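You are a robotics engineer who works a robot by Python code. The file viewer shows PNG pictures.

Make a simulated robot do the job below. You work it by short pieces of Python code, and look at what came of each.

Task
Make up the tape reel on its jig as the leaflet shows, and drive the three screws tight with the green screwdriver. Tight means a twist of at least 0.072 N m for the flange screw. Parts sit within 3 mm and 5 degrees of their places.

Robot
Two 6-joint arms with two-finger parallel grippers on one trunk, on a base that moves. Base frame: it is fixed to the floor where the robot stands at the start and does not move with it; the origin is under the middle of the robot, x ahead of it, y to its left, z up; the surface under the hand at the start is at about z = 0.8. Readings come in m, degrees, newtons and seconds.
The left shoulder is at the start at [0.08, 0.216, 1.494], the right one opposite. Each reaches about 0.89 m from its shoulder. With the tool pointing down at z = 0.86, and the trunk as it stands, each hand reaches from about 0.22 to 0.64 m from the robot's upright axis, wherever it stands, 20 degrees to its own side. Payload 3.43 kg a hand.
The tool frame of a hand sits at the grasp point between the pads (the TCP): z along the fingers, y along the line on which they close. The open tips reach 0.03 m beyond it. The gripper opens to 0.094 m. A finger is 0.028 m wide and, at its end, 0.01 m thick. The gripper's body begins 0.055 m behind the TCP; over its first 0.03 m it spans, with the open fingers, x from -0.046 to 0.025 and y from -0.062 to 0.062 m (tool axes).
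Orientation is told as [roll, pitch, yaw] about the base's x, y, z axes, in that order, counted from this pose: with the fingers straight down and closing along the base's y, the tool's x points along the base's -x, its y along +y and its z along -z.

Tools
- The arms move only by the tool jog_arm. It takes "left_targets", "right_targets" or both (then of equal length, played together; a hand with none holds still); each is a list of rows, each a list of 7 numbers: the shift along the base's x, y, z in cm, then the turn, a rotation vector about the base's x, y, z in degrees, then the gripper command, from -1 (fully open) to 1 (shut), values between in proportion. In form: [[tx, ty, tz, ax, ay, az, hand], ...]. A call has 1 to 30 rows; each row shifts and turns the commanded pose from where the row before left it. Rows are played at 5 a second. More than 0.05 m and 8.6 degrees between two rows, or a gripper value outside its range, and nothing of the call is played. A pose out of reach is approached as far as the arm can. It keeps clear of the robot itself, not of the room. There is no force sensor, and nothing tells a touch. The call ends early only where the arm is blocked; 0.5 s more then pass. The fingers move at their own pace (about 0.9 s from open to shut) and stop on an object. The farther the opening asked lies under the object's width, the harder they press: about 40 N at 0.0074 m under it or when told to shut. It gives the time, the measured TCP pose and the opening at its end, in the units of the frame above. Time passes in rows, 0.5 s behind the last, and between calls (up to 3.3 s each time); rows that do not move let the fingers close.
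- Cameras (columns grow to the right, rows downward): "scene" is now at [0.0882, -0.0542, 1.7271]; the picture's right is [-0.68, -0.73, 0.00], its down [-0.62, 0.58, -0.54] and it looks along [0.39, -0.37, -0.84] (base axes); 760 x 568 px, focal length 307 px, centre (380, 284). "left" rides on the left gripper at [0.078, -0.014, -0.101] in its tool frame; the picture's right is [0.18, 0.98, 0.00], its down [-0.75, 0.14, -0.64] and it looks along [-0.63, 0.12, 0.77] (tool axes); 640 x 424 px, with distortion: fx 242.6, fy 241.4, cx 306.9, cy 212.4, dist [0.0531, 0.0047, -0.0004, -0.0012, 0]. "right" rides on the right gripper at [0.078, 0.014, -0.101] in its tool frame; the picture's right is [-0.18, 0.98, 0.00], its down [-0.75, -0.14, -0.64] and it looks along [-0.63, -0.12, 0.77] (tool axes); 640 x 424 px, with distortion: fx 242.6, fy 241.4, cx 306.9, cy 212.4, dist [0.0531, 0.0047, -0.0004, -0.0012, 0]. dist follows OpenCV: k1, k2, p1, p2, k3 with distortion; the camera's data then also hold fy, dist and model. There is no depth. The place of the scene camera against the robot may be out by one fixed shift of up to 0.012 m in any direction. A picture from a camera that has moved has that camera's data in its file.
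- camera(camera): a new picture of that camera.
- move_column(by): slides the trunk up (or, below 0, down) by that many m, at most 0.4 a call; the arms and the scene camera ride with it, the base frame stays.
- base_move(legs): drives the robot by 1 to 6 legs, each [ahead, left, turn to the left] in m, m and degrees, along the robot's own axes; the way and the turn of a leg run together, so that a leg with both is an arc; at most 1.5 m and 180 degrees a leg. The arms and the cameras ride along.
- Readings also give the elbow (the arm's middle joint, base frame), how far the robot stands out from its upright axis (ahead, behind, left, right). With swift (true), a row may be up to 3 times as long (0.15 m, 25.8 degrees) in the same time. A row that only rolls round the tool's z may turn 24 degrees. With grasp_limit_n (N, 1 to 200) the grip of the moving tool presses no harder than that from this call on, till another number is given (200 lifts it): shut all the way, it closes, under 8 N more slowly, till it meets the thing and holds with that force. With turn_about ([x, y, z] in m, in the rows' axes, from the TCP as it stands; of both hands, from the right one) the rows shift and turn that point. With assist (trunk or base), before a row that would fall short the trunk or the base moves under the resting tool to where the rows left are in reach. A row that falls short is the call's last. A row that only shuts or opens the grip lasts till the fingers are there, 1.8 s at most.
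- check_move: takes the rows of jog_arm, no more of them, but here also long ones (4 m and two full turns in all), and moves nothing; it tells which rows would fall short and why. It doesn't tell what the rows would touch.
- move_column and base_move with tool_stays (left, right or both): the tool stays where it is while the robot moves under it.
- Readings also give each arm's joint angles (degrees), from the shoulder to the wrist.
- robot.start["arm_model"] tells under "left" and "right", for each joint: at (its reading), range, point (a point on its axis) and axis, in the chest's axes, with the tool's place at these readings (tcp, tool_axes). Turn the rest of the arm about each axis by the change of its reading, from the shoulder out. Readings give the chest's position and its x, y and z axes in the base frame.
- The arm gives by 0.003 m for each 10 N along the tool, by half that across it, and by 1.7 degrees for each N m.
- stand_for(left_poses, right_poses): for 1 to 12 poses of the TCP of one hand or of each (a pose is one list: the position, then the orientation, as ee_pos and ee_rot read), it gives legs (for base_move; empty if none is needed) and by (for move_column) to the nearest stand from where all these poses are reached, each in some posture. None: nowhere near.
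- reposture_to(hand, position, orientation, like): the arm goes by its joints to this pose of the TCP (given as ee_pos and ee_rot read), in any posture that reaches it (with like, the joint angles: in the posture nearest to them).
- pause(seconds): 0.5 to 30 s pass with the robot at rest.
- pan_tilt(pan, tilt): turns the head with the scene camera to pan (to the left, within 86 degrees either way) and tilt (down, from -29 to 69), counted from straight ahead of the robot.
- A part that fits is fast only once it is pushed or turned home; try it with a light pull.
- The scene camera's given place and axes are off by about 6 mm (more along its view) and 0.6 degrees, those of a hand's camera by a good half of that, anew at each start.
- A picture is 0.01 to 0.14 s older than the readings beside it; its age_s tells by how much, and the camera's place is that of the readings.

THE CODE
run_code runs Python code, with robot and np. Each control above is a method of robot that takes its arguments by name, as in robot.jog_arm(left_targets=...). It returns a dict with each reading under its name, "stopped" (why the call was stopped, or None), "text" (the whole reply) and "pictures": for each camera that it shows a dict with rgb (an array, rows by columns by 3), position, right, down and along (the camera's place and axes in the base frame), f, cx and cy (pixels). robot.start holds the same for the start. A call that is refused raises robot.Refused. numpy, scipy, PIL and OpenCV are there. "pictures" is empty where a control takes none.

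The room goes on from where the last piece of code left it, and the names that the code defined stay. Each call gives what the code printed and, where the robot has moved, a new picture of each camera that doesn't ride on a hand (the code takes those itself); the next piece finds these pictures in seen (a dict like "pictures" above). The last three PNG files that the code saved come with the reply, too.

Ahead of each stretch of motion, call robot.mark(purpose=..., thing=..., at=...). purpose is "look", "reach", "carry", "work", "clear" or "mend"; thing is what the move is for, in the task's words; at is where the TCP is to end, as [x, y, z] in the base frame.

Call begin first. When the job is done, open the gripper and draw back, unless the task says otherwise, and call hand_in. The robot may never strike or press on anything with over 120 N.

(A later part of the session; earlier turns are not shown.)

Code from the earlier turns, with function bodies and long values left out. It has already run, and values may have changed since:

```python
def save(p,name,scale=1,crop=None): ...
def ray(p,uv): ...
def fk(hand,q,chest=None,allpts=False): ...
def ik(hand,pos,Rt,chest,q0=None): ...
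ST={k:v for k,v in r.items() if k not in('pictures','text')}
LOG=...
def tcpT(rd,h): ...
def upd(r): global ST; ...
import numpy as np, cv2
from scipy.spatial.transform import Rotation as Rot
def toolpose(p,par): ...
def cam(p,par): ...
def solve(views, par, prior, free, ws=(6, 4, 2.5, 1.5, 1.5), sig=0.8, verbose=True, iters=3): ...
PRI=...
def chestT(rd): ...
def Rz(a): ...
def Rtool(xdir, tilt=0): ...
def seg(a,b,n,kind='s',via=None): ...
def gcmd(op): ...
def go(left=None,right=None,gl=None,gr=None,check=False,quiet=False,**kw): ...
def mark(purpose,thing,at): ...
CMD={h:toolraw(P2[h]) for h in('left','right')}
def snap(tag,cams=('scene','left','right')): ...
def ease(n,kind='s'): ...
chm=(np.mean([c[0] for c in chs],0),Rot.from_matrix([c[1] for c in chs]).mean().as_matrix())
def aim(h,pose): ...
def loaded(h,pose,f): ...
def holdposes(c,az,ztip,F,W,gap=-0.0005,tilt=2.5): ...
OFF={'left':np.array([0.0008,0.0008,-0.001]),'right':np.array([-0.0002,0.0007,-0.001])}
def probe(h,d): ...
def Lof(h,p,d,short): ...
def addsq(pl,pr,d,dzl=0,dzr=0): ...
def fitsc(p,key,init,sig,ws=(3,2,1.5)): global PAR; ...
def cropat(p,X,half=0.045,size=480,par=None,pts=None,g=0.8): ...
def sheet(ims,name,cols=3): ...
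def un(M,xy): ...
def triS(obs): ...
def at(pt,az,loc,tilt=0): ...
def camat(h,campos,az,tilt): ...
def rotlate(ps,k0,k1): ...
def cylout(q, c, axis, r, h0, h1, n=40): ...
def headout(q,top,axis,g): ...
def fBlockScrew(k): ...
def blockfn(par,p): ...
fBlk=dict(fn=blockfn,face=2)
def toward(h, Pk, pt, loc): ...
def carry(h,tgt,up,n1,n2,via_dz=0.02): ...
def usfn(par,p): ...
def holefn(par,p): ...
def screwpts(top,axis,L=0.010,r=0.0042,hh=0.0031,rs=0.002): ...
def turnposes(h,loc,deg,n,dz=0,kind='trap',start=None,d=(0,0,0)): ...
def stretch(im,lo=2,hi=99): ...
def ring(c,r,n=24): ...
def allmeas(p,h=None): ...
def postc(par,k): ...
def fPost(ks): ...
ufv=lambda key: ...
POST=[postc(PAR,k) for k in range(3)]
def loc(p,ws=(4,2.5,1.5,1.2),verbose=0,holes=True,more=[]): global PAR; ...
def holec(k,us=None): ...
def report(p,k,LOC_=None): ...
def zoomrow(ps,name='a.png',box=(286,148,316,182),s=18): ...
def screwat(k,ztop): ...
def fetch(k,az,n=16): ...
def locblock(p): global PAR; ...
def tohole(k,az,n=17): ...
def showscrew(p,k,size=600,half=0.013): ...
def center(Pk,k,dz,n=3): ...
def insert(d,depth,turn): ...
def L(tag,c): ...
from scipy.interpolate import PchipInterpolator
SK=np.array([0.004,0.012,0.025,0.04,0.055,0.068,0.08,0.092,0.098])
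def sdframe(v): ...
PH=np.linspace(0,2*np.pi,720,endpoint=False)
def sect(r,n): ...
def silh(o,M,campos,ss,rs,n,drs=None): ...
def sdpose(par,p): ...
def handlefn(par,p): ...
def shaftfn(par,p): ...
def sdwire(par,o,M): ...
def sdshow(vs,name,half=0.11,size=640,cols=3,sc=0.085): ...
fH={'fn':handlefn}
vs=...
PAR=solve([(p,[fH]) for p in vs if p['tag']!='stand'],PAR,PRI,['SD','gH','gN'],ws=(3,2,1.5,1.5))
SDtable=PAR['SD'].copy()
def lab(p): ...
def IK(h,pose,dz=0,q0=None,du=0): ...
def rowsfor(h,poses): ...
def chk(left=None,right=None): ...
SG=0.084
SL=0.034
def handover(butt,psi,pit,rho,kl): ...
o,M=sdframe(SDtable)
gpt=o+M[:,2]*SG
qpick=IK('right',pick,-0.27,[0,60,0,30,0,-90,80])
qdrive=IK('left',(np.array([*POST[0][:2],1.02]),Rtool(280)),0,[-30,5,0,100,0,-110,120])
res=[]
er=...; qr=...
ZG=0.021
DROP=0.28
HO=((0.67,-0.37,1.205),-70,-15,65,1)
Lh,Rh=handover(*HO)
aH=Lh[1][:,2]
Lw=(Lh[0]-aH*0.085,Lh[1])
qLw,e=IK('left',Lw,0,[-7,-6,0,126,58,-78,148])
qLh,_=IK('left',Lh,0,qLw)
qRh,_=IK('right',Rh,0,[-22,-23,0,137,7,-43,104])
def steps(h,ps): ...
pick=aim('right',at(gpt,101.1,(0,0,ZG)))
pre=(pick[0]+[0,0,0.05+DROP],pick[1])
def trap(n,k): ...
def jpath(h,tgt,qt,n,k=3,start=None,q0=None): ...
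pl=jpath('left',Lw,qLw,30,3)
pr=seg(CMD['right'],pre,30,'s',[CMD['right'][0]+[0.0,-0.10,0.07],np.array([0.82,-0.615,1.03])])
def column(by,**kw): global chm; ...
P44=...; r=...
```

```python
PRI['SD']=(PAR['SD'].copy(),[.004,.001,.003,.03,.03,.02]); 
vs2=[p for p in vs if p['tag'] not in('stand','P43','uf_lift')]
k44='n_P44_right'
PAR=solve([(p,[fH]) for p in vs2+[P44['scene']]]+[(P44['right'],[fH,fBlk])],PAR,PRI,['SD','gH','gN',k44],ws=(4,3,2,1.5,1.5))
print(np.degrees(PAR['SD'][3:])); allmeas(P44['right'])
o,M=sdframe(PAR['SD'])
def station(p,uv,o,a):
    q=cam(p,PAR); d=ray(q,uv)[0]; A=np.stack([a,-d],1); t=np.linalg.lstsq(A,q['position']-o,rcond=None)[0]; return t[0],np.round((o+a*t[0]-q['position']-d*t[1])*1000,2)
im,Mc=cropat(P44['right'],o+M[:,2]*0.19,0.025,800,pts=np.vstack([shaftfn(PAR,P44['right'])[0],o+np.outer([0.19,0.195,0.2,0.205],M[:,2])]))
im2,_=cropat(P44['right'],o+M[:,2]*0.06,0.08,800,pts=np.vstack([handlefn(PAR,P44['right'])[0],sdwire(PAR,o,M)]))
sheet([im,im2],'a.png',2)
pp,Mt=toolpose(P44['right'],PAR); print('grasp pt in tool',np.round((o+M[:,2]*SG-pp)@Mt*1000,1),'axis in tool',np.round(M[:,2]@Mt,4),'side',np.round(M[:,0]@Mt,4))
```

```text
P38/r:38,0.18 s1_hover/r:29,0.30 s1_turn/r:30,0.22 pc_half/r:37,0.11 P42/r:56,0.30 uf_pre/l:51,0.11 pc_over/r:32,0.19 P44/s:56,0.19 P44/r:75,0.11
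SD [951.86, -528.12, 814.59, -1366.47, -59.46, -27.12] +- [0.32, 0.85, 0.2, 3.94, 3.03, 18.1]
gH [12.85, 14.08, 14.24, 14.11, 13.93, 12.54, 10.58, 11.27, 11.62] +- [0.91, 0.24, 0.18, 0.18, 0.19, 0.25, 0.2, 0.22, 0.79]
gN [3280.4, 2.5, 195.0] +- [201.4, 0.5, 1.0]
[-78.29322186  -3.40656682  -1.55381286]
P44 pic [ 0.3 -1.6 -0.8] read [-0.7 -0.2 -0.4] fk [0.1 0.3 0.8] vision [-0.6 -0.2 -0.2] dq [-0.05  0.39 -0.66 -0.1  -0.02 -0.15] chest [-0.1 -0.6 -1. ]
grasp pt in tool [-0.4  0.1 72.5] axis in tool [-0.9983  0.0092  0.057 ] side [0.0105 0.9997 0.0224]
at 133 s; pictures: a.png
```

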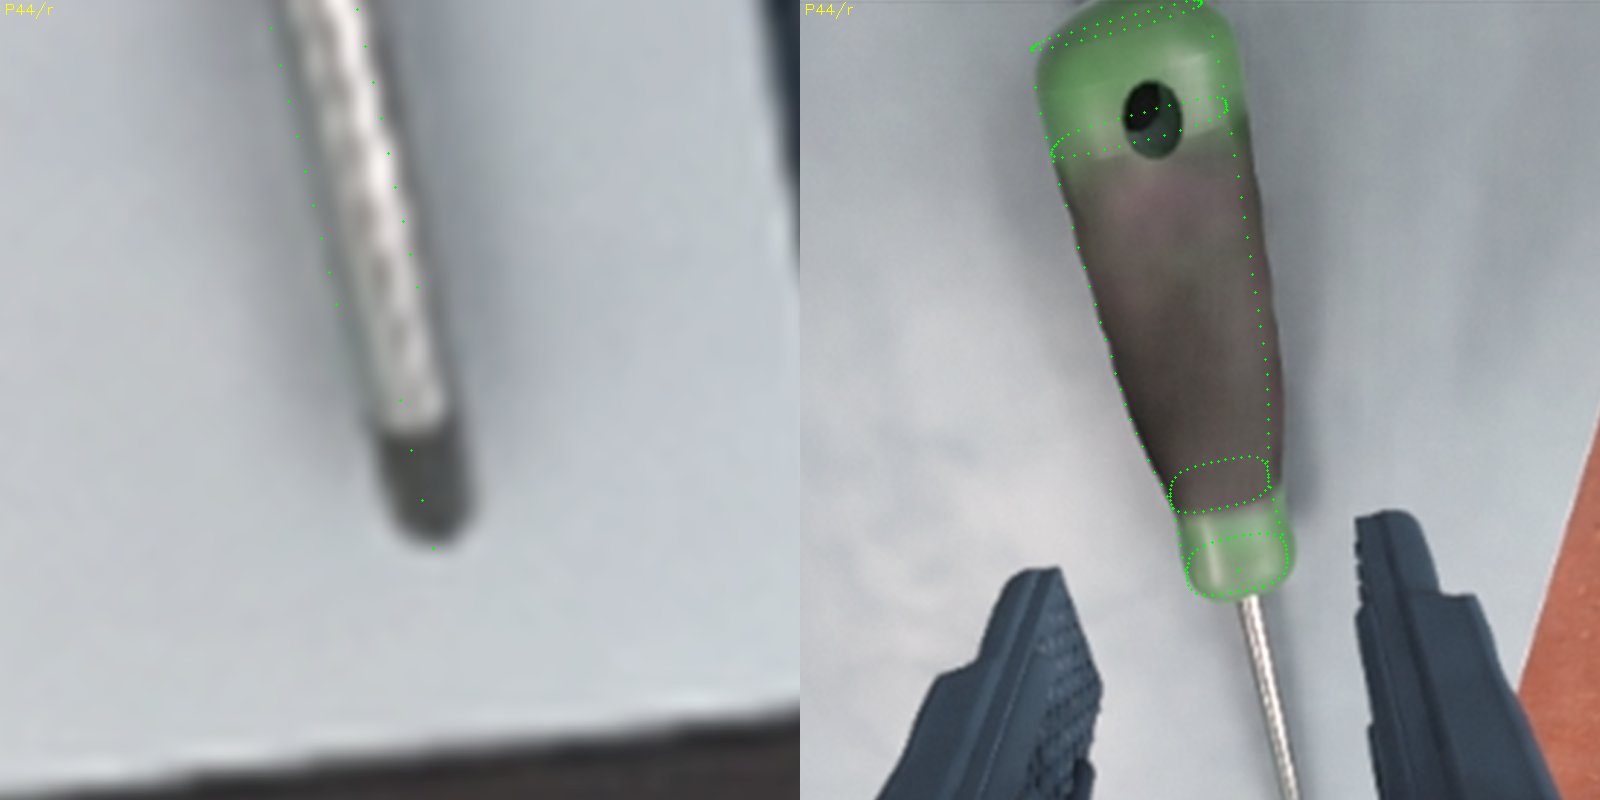

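```python
PAR['gH']=PAR['gH']*1.13; PAR['gN']=np.array([2.1,0.0025,0.204]); PAR['SD'][0]+=0.0012; PAR['SD'][5]=0
PRI['gH']=(PAR['gH'].copy(),[.002]*9); PRI['gN']=(PAR['gN'].copy(),[1.0,.0005,.001]); PRI['SD']=(PAR['SD'].copy(),[.004,.001,.003,.03,.03,.3])
PAR=solve([(p,[fH]) for p in vs2+[P44['scene']]]+[(P44['right'],[fH,fBlk])],PAR,PRI,['SD','gH','gN',k44],ws=(5,4,3,2,1.5,1.5))
print(np.degrees(PAR['SD'][3:])); allmeas(P44['right'])
o,M=sdframe(PAR['SD'])
im,Mc=cropat(P44['right'],o+M[:,2]*0.19,0.025,800,pts=np.vstack([shaftfn(PAR,P44['right'])[0],o+np.outer([0.19,0.195,0.2,0.205],M[:,2])]))
ims=[im]
for p,hf in ((P44['right'],0.08),(L('P38','right'),0.08),(L('P42','right'),0.09),(L('uf_pre','left'),0.12),(P44['scene'],0.07)):
    ims.append(cropat(p,o+M[:,2]*0.05,hf,800,pts=np.vstack([handlefn(PAR,p)[0],sdwire(PAR,o,M)]))[0])
sheet([cv2.resize(i,(640,640),interpolation=cv2.INTER_AREA) for i in ims],'a.png',3)
pp,Mt=toolpose(P44['right'],PAR); print('grasp pt in tool',np.round((o+M[:,2]*SG-pp)@Mt*1000,1),'axis in tool',np.round(M[:,2]@Mt,4),'side',np.round(M[:,0]@Mt,4))
```

```text
P38/r:38,0.15 s1_hover/r:30,0.17 s1_turn/r:31,0.20 pc_half/r:38,0.20 P42/r:57,0.11 uf_pre/l:55,0.46 pc_over/r:32,0.12 P44/s:57,0.10 P44/r:95,0.20
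SD [952.76, -528.43, 814.01, -1366.21, -57.96, -341.87] +- [0.29, 0.84, 0.16, 3.02, 2.34, 15.28]
gH [14.39, 15.3, 15.22, 15.14, 14.87, 13.43, 11.43, 12.13, 13.02] +- [0.73, 0.16, 0.13, 0.12, 0.13, 0.22, 0.16, 0.17, 1.09]
gN [3006.6, 2.5, 204.0] +- [149.22, 0.5, 1.0]
[-78.27779973  -3.32111709 -19.58764721]
P44 pic [ 0.3 -1.6 -0.8] read [-0.7 -0.2 -0.4] fk [0.1 0.3 0.8] vision [-0.6 -0.2 -0.3] dq [-0.05  0.39 -0.66 -0.1  -0.02 -0.15] chest [-0.1 -0.6 -1. ]
grasp pt in tool [-0.9  1.  72.9] axis in tool [-0.9984  0.0092  0.0554] side [0.027  0.9435 0.3302]
at 133 s; pictures: a.png
```

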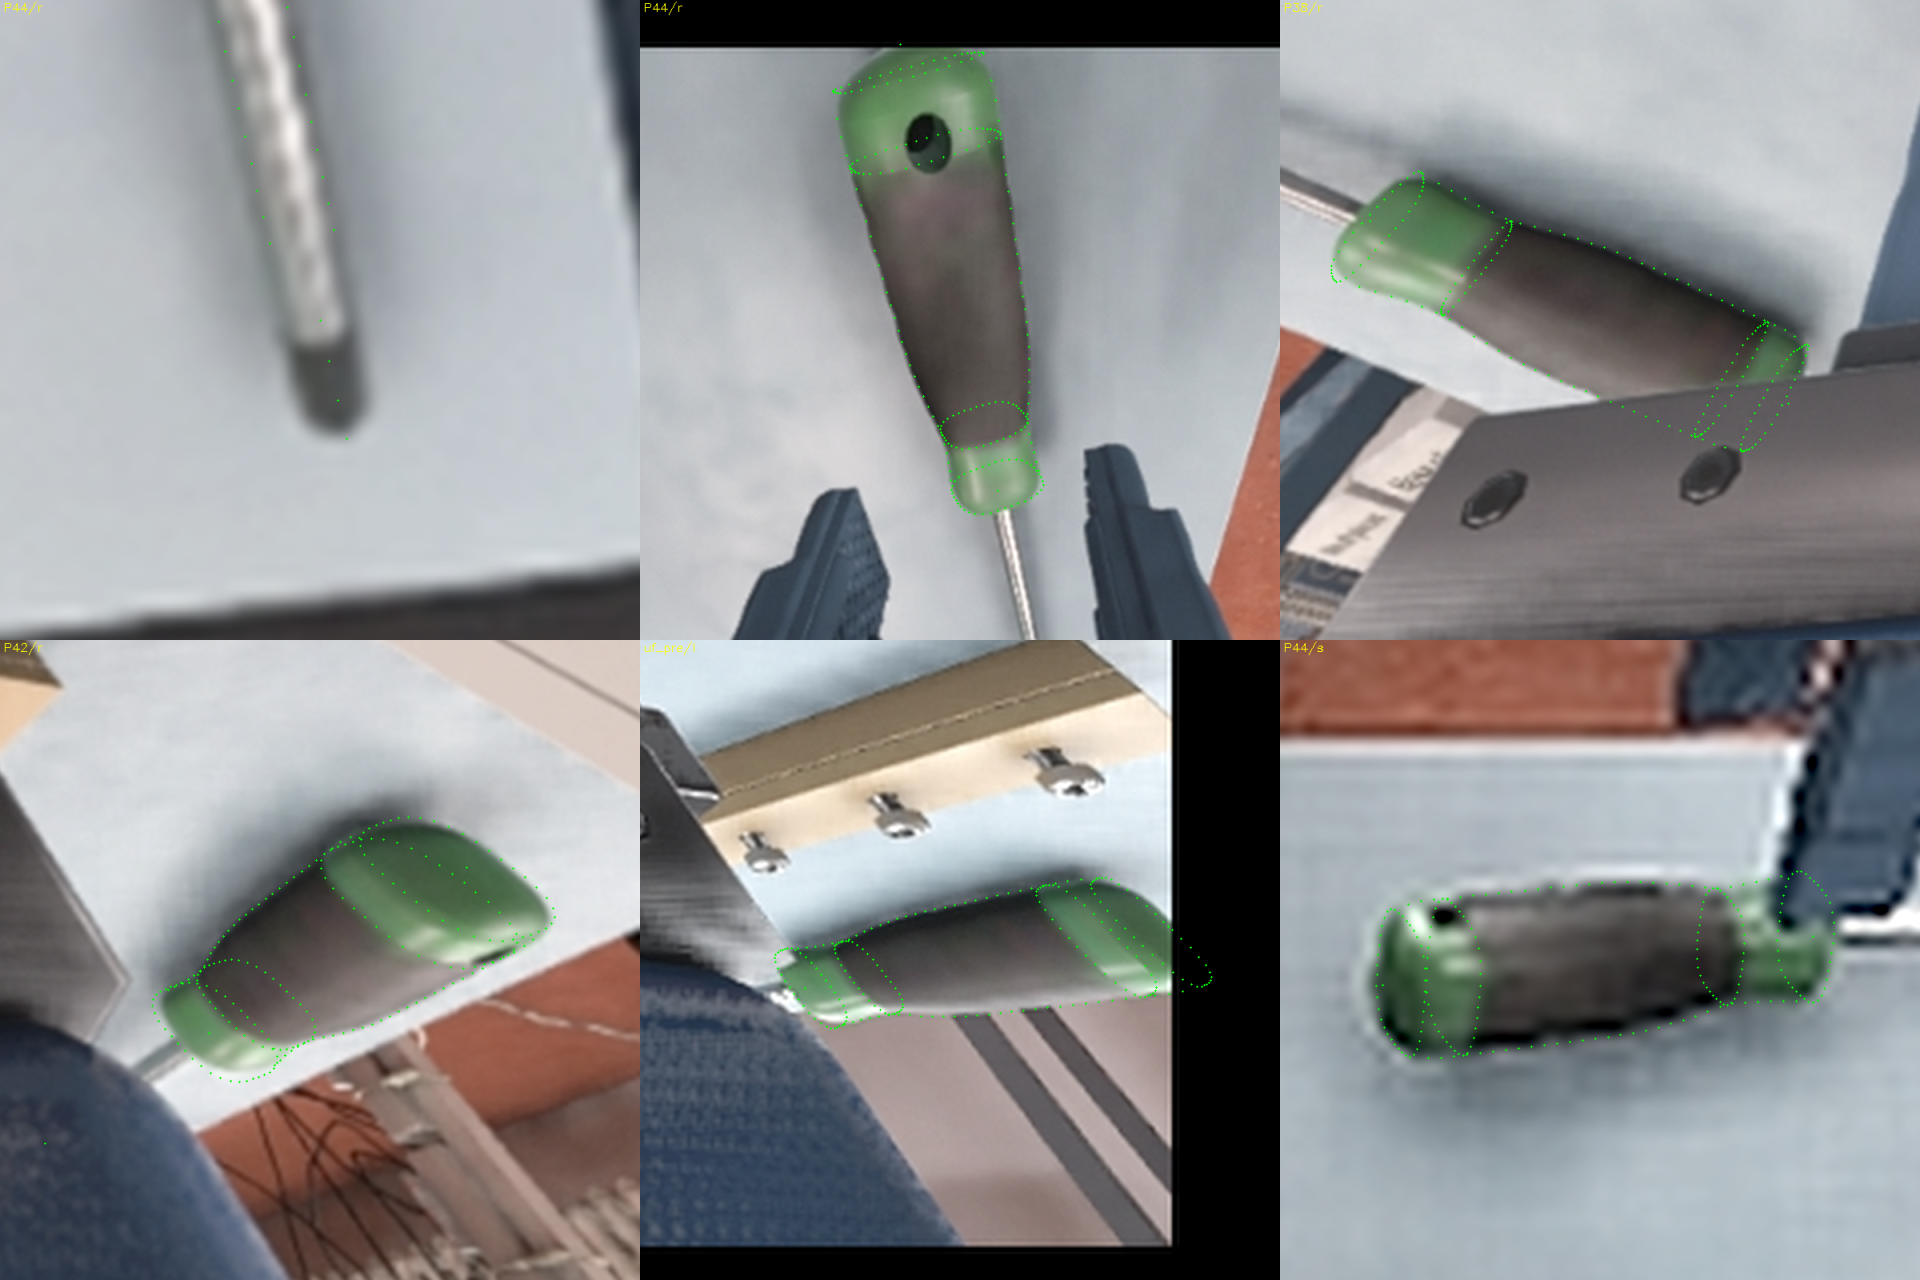

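```python
def sect(r,n,asp=1.0): 
    c,s=np.cos(PH),np.sin(PH); k=r/(abs(c)**n+abs(s)**n)**(1/n); return np.stack([k*c*asp,k*s],1)
def silh(o,M,campos,ss,rs,n,asp=1.0):
    cl=(campos-o)@M; P=[];Tn=[]; U=sect(1,n,asp)
    for sg in(-1,1):
        d=U[None]*np.asarray(rs)[:,None,None]-cl[:2]; ang=np.arctan2(d[...,0]*cl[1]-d[...,1]*cl[0],-(d@cl[:2]))
        i=np.argmax(sg*ang,1); pts=np.c_[U[i]*np.asarray(rs)[:,None],ss]
        t=np.gradient(pts,axis=0); t/=np.linalg.norm(t,axis=1,keepdims=True)
        P.append(o+pts@M.T); Tn.append(t@M.T)
    P=np.vstack(P); return P,np.vstack(Tn),0*P
def handlefn(par,p):
    o,M=sdpose(par,p); ss=np.linspace(0.008,0.093,30); return silh(o,M,cam(p,par)['position'],ss,PchipInterpolator(SK,par['gH'])(ss),par['gN'][0],par['gN'][3])
def sdwire(par,o,M):
    out=[]
    for s in (0.004,0.018,0.08,0.095):
        xy=sect(float(PchipInterpolator(SK,par['gH'])(s)),par['gN'][0],par['gN'][3])[::18]; out.append(o+np.c_[xy,np.full(len(xy),s)]@M.T)
    out.append(o+np.array([[0,0,0],[0,0,0.1],[0,0,par['gN'][2]]])@M.T)
    return np.vstack(out)
fH={'fn':handlefn}
PAR['gH']=PAR['gH']*0.93; PAR['gN']=np.array([2.6,0.0025,0.204,1.12]); PAR['SD'][5]=0
PRI['gH']=(PAR['gH'].copy(),[.002]*9); PRI['gN']=(PAR['gN'].copy(),[1.0,.0005,.001,0.2]); PRI['SD']=(PAR['SD'].copy(),[.004,.001,.003,.03,.03,.01])
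PAR=solve([(p,[fH]) for p in vs2+[P44['scene']]]+[(P44['right'],[fH,fBlk])],PAR,PRI,['SD','gH','gN',k44],ws=(4,3,2,1.5,1.5))
print(np.degrees(PAR['SD'][3:])); allmeas(P44['right'])
o,M=sdframe(PAR['SD'])
ims=[]
for p,hf in ((P44['right'],0.08),(L('P38','right'),0.08),(L('P42','right'),0.07),(L('P43','right'),0.07),(L('uf_lift','left'),0.12),(L('s1_hover','right'),0.07)):
    ims.append(cropat(p,o+M[:,2]*0.03,hf,640,pts=np.vstack([handlefn(PAR,p)[0],sdwire(PAR,o,M)]))[0])
sheet(ims,'a.png',3)
pp,Mt=toolpose(P44['right'],PAR); print('grasp pt in tool',np.round((o+M[:,2]*SG-pp)@Mt*1000,1),'axis in tool',np.round(M[:,2]@Mt,4),'side',np.round(M[:,0]@Mt,4), 'pt',o+M[:,2]*SG)
```

```text
P38/r:38,0.11 s1_hover/r:31,0.28 s1_turn/r:31,0.20 pc_half/r:37,0.11 P42/r:57,0.19 uf_pre/l:46,0.15 pc_over/r:31,0.11 P44/s:57,0.10 P44/r:95,0.10
SD [952.86, -528.82, 814.12, -1369.02, -58.11, -1.07] +- [0.31, 0.84, 0.19, 3.1, 2.78, 9.87]
gH [13.24, 14.1, 14.18, 14.1, 13.87, 12.45, 10.52, 11.36, 12.13] +- [0.77, 0.24, 0.2, 0.19, 0.2, 0.26, 0.2, 0.23, 1.35]
gN [2692.83, 2.5, 204.0, 1123.4] +- [117.35, 0.5, 1.0, 13.86]
[-7.84390315e+01 -3.32953984e+00 -6.14371016e-02]
P44 pic [ 0.3 -1.6 -0.8] read [-0.7 -0.2 -0.4] fk [0.1 0.3 0.8] vision [-1.2 -0.4 -0.8] dq [-0.05  0.39 -0.66 -0.1  -0.02 -0.15] chest [-0.1 -0.6 -1. ]
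grasp pt in tool [-1.1  1.4 72.3] axis in tool [-0.9984  0.0066  0.0559] side [ 0.0064  1.     -0.0034] pt [ 0.96966204 -0.61097248  0.80924482]
at 133 s; pictures: a.png
```

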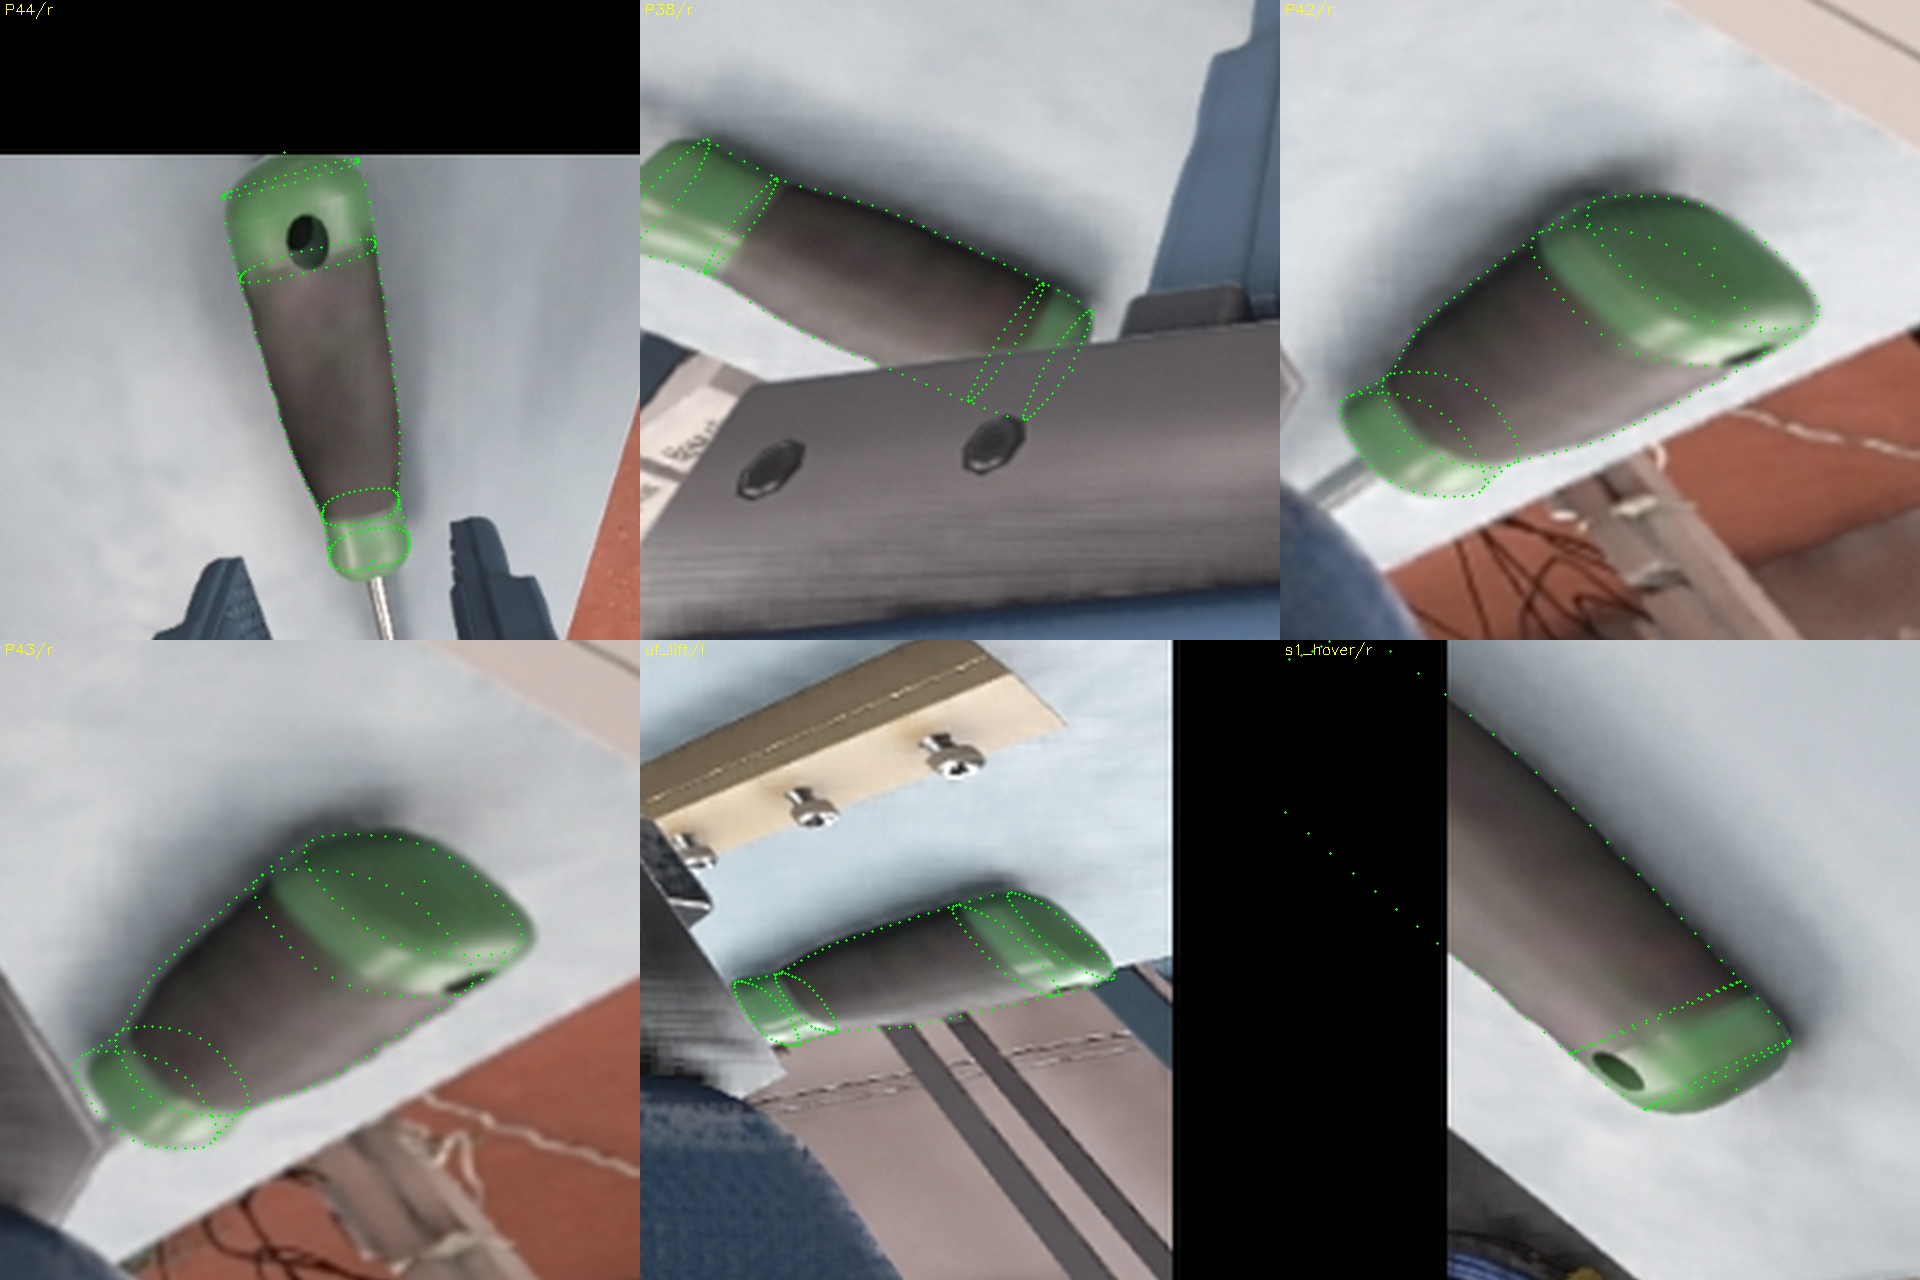

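```python
SDtable=PAR['SD'].copy()
tgt=(CMD['right'][0]+Mt@np.array([-0.0011,0.0014,0.0513]),Rz(0.38)@CMD['right'][1])
ps=seg(CMD['right'],tgt,7,'s')
PICK=tgt
mark('reach','green screwdriver',tgt[0])
r=go(right=ps+[tgt],gr=[gcmd(0.05)]*5+[gcmd(0.045),gcmd(0.04),1])
P45=snap('P45',('right','scene'))
sdshow([P45['right'],P45['scene']],'a.png',0.09,800,2,sc=0.06)
```

```text
left t 134.9 read-cmd mm [-0.2 -0.3  2. ] deg [ 0.03  0.4  -0.13] open 0.0499 q [7.5, -8.2, 0.0, 131.8, 70.6, -88.3, 150.8]
right t 134.9 read-cmd mm [ 1.1 -0.3 -0.9] deg [-0.16  0.27 -0.18] open 0.027 q [0.5, 61.3, 0.0, 29.0, -0.1, -90.5, 78.1]
at 135 s; pictures: scene, a.png
```

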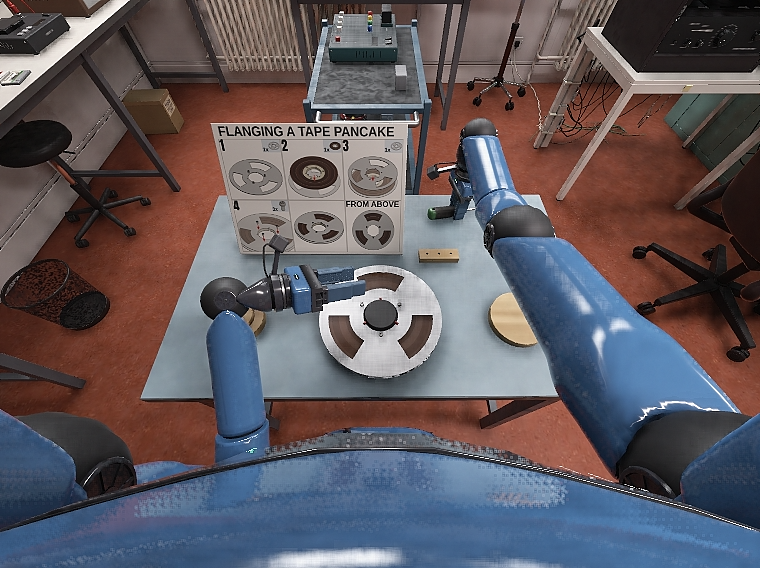

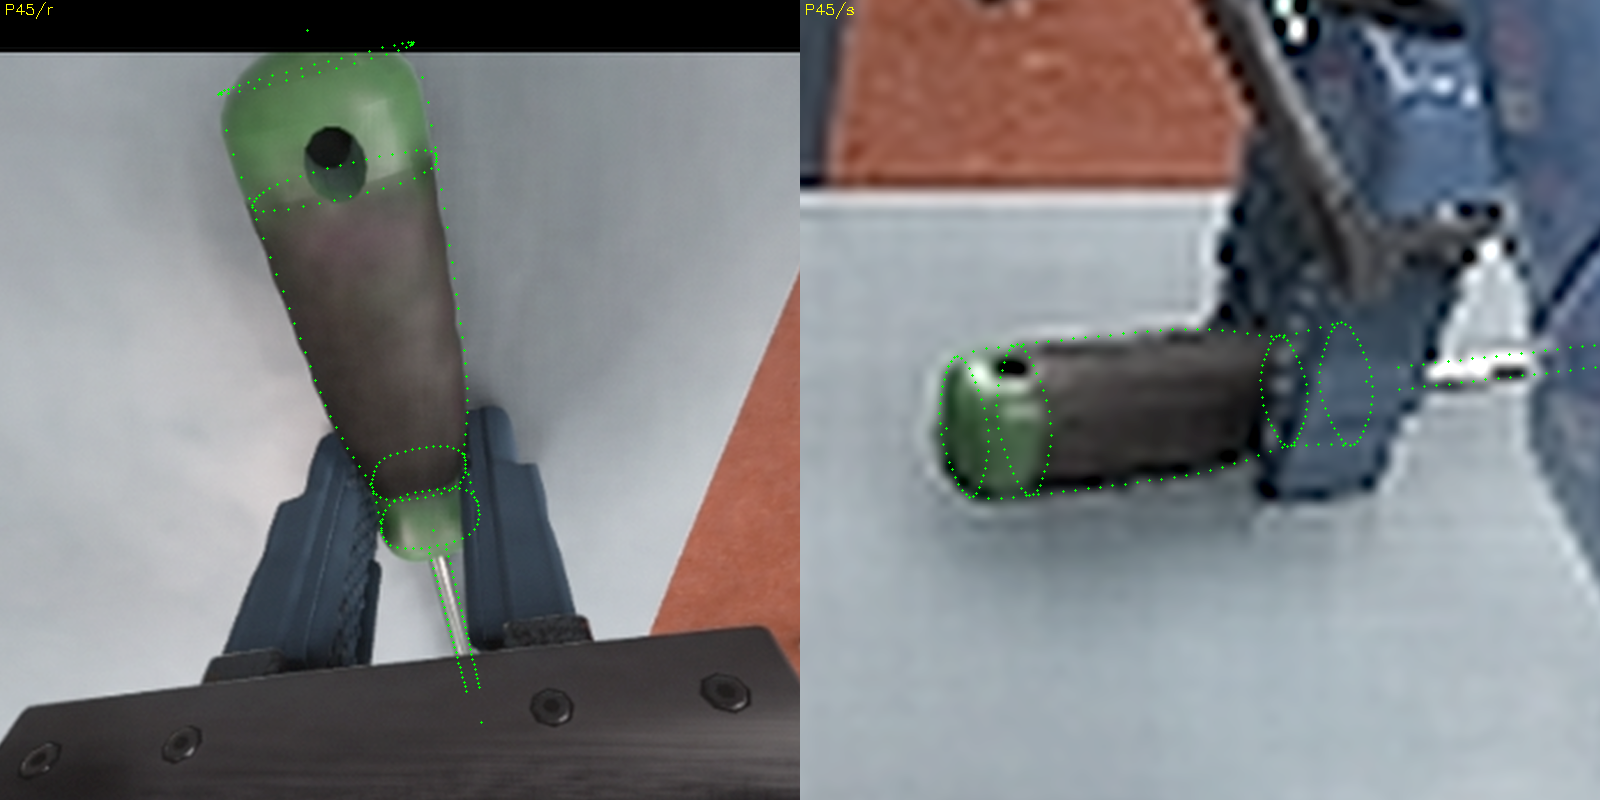

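```python
mark('carry','green screwdriver',CMD['right'][0]+[0,0,0.29])
r=column(0.29)
P46=snap('P46')
# in-hand model: pose given in the tool frame of the holding hand
def inhand(v):
    # v: butt xyz, rotvec of (side,up,axis) frame, in tool axes
    return np.array(v[:3]),Rot.from_rotvec(v[3:]).as_matrix()
def sdpose(par,p):
    k=p.get('sd','SD')
    if k=='SD': return sdframe(par['SD'])
    o,M=inhand(par[k[0]]); pp,Mt=toolpose(k[1],par); return pp+Mt@o,Mt@M
pp,Mt=toolpose(P45['right'],PAR); o,M=sdframe(SDtable)
PAR['IR']=np.r_[(o-pp)@Mt,Rot.from_matrix(Mt.T@M).as_rotvec()]
def showin(k):
    o,M=inhand(PAR[k]); print(k,'butt',np.round(o*1000,2),'s84',np.round((o+M[:,2]*0.084)*1000,2),'tip',np.round((o+M[:,2]*PAR['gN'][2])*1000,2),'axis',np.round(M[:,2],4),'side',np.round(M[:,0],3))
showin('IR')
for P in(P45,P46):
    P['right']['sd']=('IR',P['right']); P['scene']['sd']=('IR',P['right'])
    PRI['IR']=(PAR['IR'].copy(),[.001,.002,.001,.02,.02,.02])
    PAR=solve([(P['right'],[fH])],PAR,PRI,['IR'],ws=(4,3,2,1.5)); showin('IR')
sdshow([P46['right'],P46['scene']],'a.png',0.09,800,2,sc=0.06); print(ST['right_opening'])
```

```text
column 0.29 measured 0.2894 None
left read-cmd [ 1.5 -1.   0. ]
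right read-cmd [-1.3  0.3 -1.8]
chest-model [ 1.1 -1.7 -1.6]
IR butt [84.33  0.2  15.95] s84 [ 0.47  0.5  20.71] tip [-119.34    0.93   27.51] axis [-0.9984  0.0036  0.0567] side [ 0.003  1.    -0.003]
P45/r:36,0.24
IR [84.05, -0.81, 16.06, -1174.47, -1157.56, 1228.0] +- [0.86, 0.19, 0.57, 16.96, 12.22, 15.58]
IR butt [84.05 -0.81 16.06] s84 [ 0.19  0.21 20.82] tip [-119.61    1.67   27.62] axis [-0.9983  0.0122  0.0567] side [ 0.012  1.    -0.002]
P46/r:36,0.20
IR [84.3, -0.66, 15.7, -1173.91, -1158.18, 1230.87] +- [0.86, 0.17, 0.57, 16.94, 12.21, 15.52]
IR butt [84.3  -0.66 15.7 ] s84 [ 0.44  0.18 20.5 ] tip [-119.36    1.37   27.38] axis [-0.9983  0.0099  0.0573] side [ 0.01   1.    -0.004]
0.027
at 139 s; pictures: scene, a.png
```

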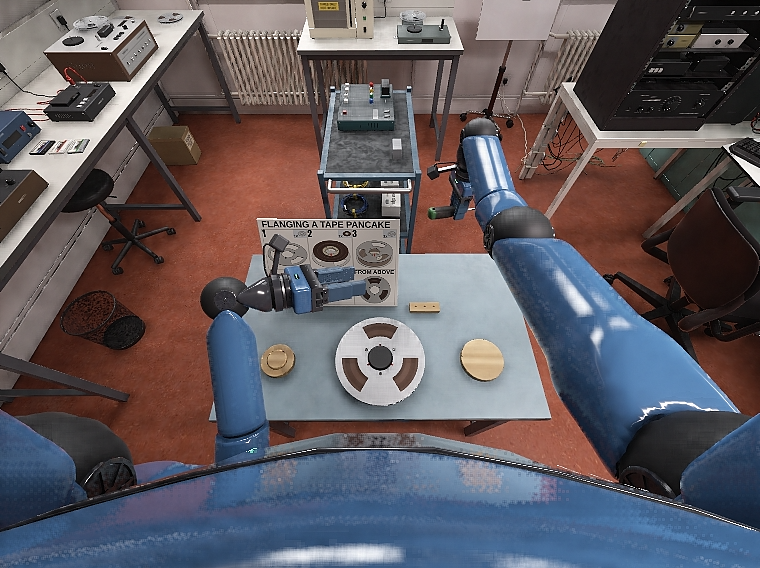

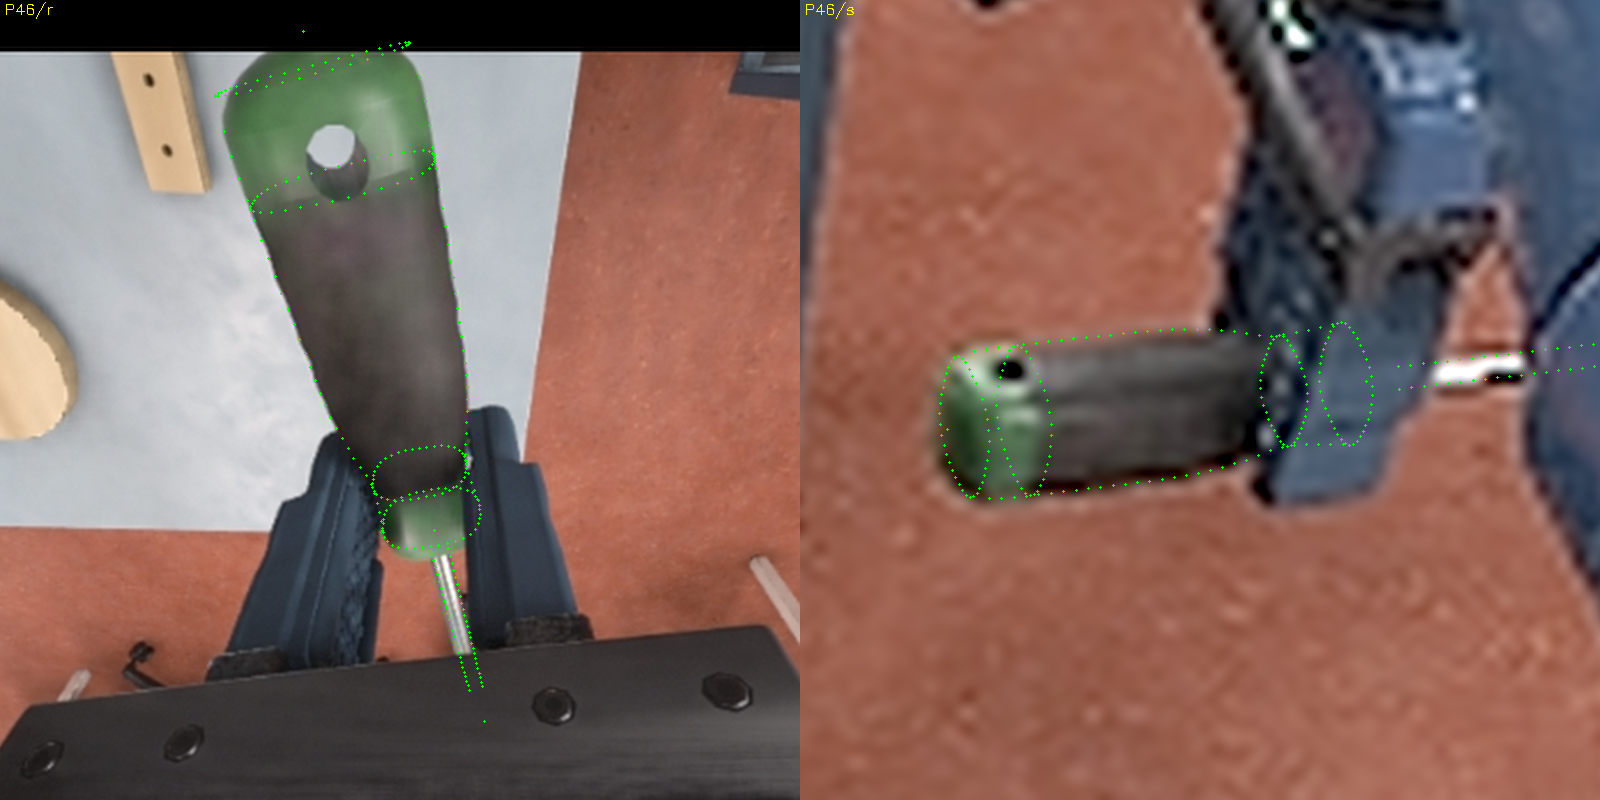

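```python
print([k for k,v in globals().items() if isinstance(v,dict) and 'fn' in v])
print({k:np.round(v,4).tolist() for k,v in PAR.items() if not k.startswith('n_')})
print({k:v for k,v in PRI.items() if not k.startswith('n_')})
print([(p['tag'],p['cam'][0]) for p in LOG if p['cam']!='scene'])
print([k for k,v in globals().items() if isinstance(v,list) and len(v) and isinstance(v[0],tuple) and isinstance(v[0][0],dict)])
```

```text
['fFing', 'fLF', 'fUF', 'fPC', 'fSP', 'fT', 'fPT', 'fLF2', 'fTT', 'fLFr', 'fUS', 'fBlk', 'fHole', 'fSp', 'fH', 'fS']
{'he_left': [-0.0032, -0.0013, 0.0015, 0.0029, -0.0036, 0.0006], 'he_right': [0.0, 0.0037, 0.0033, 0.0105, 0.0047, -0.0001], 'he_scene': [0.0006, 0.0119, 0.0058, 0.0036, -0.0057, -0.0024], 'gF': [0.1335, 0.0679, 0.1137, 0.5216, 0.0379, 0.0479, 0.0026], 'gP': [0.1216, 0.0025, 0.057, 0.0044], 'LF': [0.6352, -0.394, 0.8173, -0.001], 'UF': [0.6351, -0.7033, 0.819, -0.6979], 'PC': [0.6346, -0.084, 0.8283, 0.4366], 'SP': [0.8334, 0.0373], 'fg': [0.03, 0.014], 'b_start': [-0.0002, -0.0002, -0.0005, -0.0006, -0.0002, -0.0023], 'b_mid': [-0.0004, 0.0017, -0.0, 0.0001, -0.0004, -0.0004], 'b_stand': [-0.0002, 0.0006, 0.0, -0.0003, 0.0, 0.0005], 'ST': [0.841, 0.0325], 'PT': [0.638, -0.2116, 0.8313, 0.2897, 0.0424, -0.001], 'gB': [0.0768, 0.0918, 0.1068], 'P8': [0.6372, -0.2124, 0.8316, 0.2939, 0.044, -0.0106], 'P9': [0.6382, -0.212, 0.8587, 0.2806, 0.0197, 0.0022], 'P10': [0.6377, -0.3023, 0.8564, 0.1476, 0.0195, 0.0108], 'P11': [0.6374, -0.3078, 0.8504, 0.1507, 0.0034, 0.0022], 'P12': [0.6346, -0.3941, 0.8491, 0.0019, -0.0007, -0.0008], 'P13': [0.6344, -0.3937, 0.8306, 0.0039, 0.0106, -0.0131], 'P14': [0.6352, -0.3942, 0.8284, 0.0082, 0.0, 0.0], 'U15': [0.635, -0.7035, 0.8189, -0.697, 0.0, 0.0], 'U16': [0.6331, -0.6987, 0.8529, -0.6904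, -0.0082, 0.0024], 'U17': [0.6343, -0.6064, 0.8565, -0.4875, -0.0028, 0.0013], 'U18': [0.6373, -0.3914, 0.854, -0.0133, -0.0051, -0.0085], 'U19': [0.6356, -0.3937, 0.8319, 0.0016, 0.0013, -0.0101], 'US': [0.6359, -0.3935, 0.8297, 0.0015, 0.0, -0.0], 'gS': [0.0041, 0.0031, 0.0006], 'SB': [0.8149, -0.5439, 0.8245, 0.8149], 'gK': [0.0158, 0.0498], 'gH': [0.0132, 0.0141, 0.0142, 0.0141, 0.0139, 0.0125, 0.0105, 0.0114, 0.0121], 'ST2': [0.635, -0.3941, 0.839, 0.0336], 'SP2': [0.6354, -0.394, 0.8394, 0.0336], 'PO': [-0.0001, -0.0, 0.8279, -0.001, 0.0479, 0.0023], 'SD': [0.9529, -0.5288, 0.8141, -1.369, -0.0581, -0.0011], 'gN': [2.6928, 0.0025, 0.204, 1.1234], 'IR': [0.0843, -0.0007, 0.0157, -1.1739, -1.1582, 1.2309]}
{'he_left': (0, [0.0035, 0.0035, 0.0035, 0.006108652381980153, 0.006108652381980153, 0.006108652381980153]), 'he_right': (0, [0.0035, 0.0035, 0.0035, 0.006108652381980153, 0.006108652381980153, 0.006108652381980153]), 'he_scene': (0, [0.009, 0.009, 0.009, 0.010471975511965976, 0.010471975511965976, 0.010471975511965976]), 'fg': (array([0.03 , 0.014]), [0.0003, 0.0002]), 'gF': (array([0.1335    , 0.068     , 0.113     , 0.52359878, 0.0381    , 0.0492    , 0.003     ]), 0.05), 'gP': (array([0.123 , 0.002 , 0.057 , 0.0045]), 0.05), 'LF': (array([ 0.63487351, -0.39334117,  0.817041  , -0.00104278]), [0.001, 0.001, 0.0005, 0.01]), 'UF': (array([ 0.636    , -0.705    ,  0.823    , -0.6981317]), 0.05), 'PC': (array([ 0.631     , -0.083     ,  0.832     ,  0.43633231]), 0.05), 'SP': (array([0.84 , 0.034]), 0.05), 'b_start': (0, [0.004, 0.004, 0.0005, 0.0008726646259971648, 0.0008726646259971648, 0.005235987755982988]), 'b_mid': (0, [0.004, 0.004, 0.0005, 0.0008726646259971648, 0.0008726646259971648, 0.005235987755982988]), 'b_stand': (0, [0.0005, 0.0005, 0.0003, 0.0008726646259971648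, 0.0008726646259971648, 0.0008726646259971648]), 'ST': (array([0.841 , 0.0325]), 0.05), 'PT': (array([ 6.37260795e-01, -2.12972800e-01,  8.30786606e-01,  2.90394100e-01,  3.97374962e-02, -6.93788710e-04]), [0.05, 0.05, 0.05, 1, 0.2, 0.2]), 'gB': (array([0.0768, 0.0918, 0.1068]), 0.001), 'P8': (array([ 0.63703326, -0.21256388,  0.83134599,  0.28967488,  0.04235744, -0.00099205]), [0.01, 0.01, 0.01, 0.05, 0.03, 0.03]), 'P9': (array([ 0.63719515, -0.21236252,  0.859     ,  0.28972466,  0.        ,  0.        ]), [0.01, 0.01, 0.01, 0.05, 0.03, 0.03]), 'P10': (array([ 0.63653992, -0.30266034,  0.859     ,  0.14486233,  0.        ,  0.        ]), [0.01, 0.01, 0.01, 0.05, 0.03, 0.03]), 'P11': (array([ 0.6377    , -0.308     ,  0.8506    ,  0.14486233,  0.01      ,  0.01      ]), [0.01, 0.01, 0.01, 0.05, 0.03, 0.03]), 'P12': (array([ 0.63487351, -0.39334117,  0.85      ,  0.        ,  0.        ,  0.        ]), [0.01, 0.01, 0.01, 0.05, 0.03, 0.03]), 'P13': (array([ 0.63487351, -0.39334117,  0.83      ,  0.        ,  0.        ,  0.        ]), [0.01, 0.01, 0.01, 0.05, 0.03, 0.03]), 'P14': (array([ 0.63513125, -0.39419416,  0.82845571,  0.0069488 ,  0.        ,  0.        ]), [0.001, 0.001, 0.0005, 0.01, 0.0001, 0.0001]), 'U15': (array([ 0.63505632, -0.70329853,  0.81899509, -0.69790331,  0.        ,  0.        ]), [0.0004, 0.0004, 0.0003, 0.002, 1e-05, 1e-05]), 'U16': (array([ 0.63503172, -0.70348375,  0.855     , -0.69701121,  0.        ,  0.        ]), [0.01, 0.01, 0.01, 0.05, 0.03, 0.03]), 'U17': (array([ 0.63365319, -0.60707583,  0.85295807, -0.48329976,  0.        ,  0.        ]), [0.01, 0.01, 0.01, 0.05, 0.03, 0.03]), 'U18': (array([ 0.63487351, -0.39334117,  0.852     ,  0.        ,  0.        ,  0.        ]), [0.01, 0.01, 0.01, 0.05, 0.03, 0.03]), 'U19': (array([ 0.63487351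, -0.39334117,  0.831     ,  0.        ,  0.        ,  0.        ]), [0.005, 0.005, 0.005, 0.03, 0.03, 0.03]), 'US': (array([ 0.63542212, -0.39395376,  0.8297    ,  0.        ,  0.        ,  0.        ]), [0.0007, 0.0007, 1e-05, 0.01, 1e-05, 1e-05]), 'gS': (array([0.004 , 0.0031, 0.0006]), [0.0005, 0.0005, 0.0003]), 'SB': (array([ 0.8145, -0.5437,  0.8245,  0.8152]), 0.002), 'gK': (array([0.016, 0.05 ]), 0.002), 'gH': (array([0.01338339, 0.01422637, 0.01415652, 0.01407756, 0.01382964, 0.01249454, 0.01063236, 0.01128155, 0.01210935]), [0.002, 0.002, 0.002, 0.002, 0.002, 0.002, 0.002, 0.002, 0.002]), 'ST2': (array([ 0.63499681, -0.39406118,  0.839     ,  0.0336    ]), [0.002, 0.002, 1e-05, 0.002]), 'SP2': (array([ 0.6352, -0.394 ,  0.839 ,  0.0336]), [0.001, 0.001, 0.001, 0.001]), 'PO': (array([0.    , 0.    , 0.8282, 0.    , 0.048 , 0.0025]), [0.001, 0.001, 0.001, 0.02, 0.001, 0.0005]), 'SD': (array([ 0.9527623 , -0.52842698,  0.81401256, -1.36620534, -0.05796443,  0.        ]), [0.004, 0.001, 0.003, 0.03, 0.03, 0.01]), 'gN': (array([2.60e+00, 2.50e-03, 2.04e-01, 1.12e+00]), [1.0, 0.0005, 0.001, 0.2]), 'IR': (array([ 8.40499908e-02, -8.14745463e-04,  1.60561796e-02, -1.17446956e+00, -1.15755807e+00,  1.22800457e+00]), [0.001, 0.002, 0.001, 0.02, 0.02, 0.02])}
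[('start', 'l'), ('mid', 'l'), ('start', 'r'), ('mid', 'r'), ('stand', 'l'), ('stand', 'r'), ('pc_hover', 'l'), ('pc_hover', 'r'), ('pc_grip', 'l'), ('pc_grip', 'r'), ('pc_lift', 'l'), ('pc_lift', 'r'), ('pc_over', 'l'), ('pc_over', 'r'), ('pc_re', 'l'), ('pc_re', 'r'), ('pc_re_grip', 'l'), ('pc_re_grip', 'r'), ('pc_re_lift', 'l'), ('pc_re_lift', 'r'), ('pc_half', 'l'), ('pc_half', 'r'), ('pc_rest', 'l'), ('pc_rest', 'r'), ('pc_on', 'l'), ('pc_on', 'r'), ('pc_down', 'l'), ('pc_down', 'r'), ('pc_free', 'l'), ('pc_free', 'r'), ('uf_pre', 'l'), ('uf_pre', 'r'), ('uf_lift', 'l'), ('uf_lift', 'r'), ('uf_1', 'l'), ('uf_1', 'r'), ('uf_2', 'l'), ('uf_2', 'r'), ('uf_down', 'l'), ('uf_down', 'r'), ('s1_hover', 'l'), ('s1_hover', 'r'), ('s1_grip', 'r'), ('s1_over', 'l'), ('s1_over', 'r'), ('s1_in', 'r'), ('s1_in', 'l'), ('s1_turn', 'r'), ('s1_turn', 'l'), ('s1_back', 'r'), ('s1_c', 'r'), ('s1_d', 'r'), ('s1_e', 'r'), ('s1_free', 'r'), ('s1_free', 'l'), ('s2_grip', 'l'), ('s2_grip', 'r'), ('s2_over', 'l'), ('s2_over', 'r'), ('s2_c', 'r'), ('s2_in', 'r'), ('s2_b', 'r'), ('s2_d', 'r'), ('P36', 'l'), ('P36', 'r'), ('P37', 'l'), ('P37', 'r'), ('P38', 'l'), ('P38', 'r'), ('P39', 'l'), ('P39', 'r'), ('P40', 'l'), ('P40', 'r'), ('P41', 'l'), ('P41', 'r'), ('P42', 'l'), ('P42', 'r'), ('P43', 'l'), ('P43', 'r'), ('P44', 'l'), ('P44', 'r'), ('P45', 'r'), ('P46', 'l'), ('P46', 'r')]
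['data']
at 139 s; pictures: none, as the robot has not moved
```

```python
save(P44['left'],'a.png',2); save(P46['left'],'b.png',2)
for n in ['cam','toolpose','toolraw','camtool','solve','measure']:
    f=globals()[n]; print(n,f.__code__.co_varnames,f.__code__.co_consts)
```

```text
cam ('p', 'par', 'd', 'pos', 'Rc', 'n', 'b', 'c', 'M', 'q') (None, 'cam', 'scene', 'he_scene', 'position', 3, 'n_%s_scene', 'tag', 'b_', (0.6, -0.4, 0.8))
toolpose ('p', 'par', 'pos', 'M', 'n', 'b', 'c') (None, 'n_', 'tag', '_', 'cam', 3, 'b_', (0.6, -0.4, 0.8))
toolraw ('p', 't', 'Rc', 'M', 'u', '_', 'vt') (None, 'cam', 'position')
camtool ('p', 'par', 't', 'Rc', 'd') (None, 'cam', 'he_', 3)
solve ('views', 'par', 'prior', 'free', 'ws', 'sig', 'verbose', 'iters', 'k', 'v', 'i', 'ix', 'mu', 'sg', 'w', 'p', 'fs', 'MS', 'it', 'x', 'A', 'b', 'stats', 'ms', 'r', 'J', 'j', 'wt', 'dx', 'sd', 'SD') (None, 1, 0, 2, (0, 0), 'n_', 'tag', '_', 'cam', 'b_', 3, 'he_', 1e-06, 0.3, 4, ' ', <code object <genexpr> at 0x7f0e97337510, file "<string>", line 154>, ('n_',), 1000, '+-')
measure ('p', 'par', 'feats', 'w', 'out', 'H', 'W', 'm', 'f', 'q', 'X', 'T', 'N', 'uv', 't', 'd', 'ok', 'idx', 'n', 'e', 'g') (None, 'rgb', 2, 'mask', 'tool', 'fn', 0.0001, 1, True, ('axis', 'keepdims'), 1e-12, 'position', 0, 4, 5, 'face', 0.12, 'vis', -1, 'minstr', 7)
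at 139 s; pictures: a.png, b.png
```

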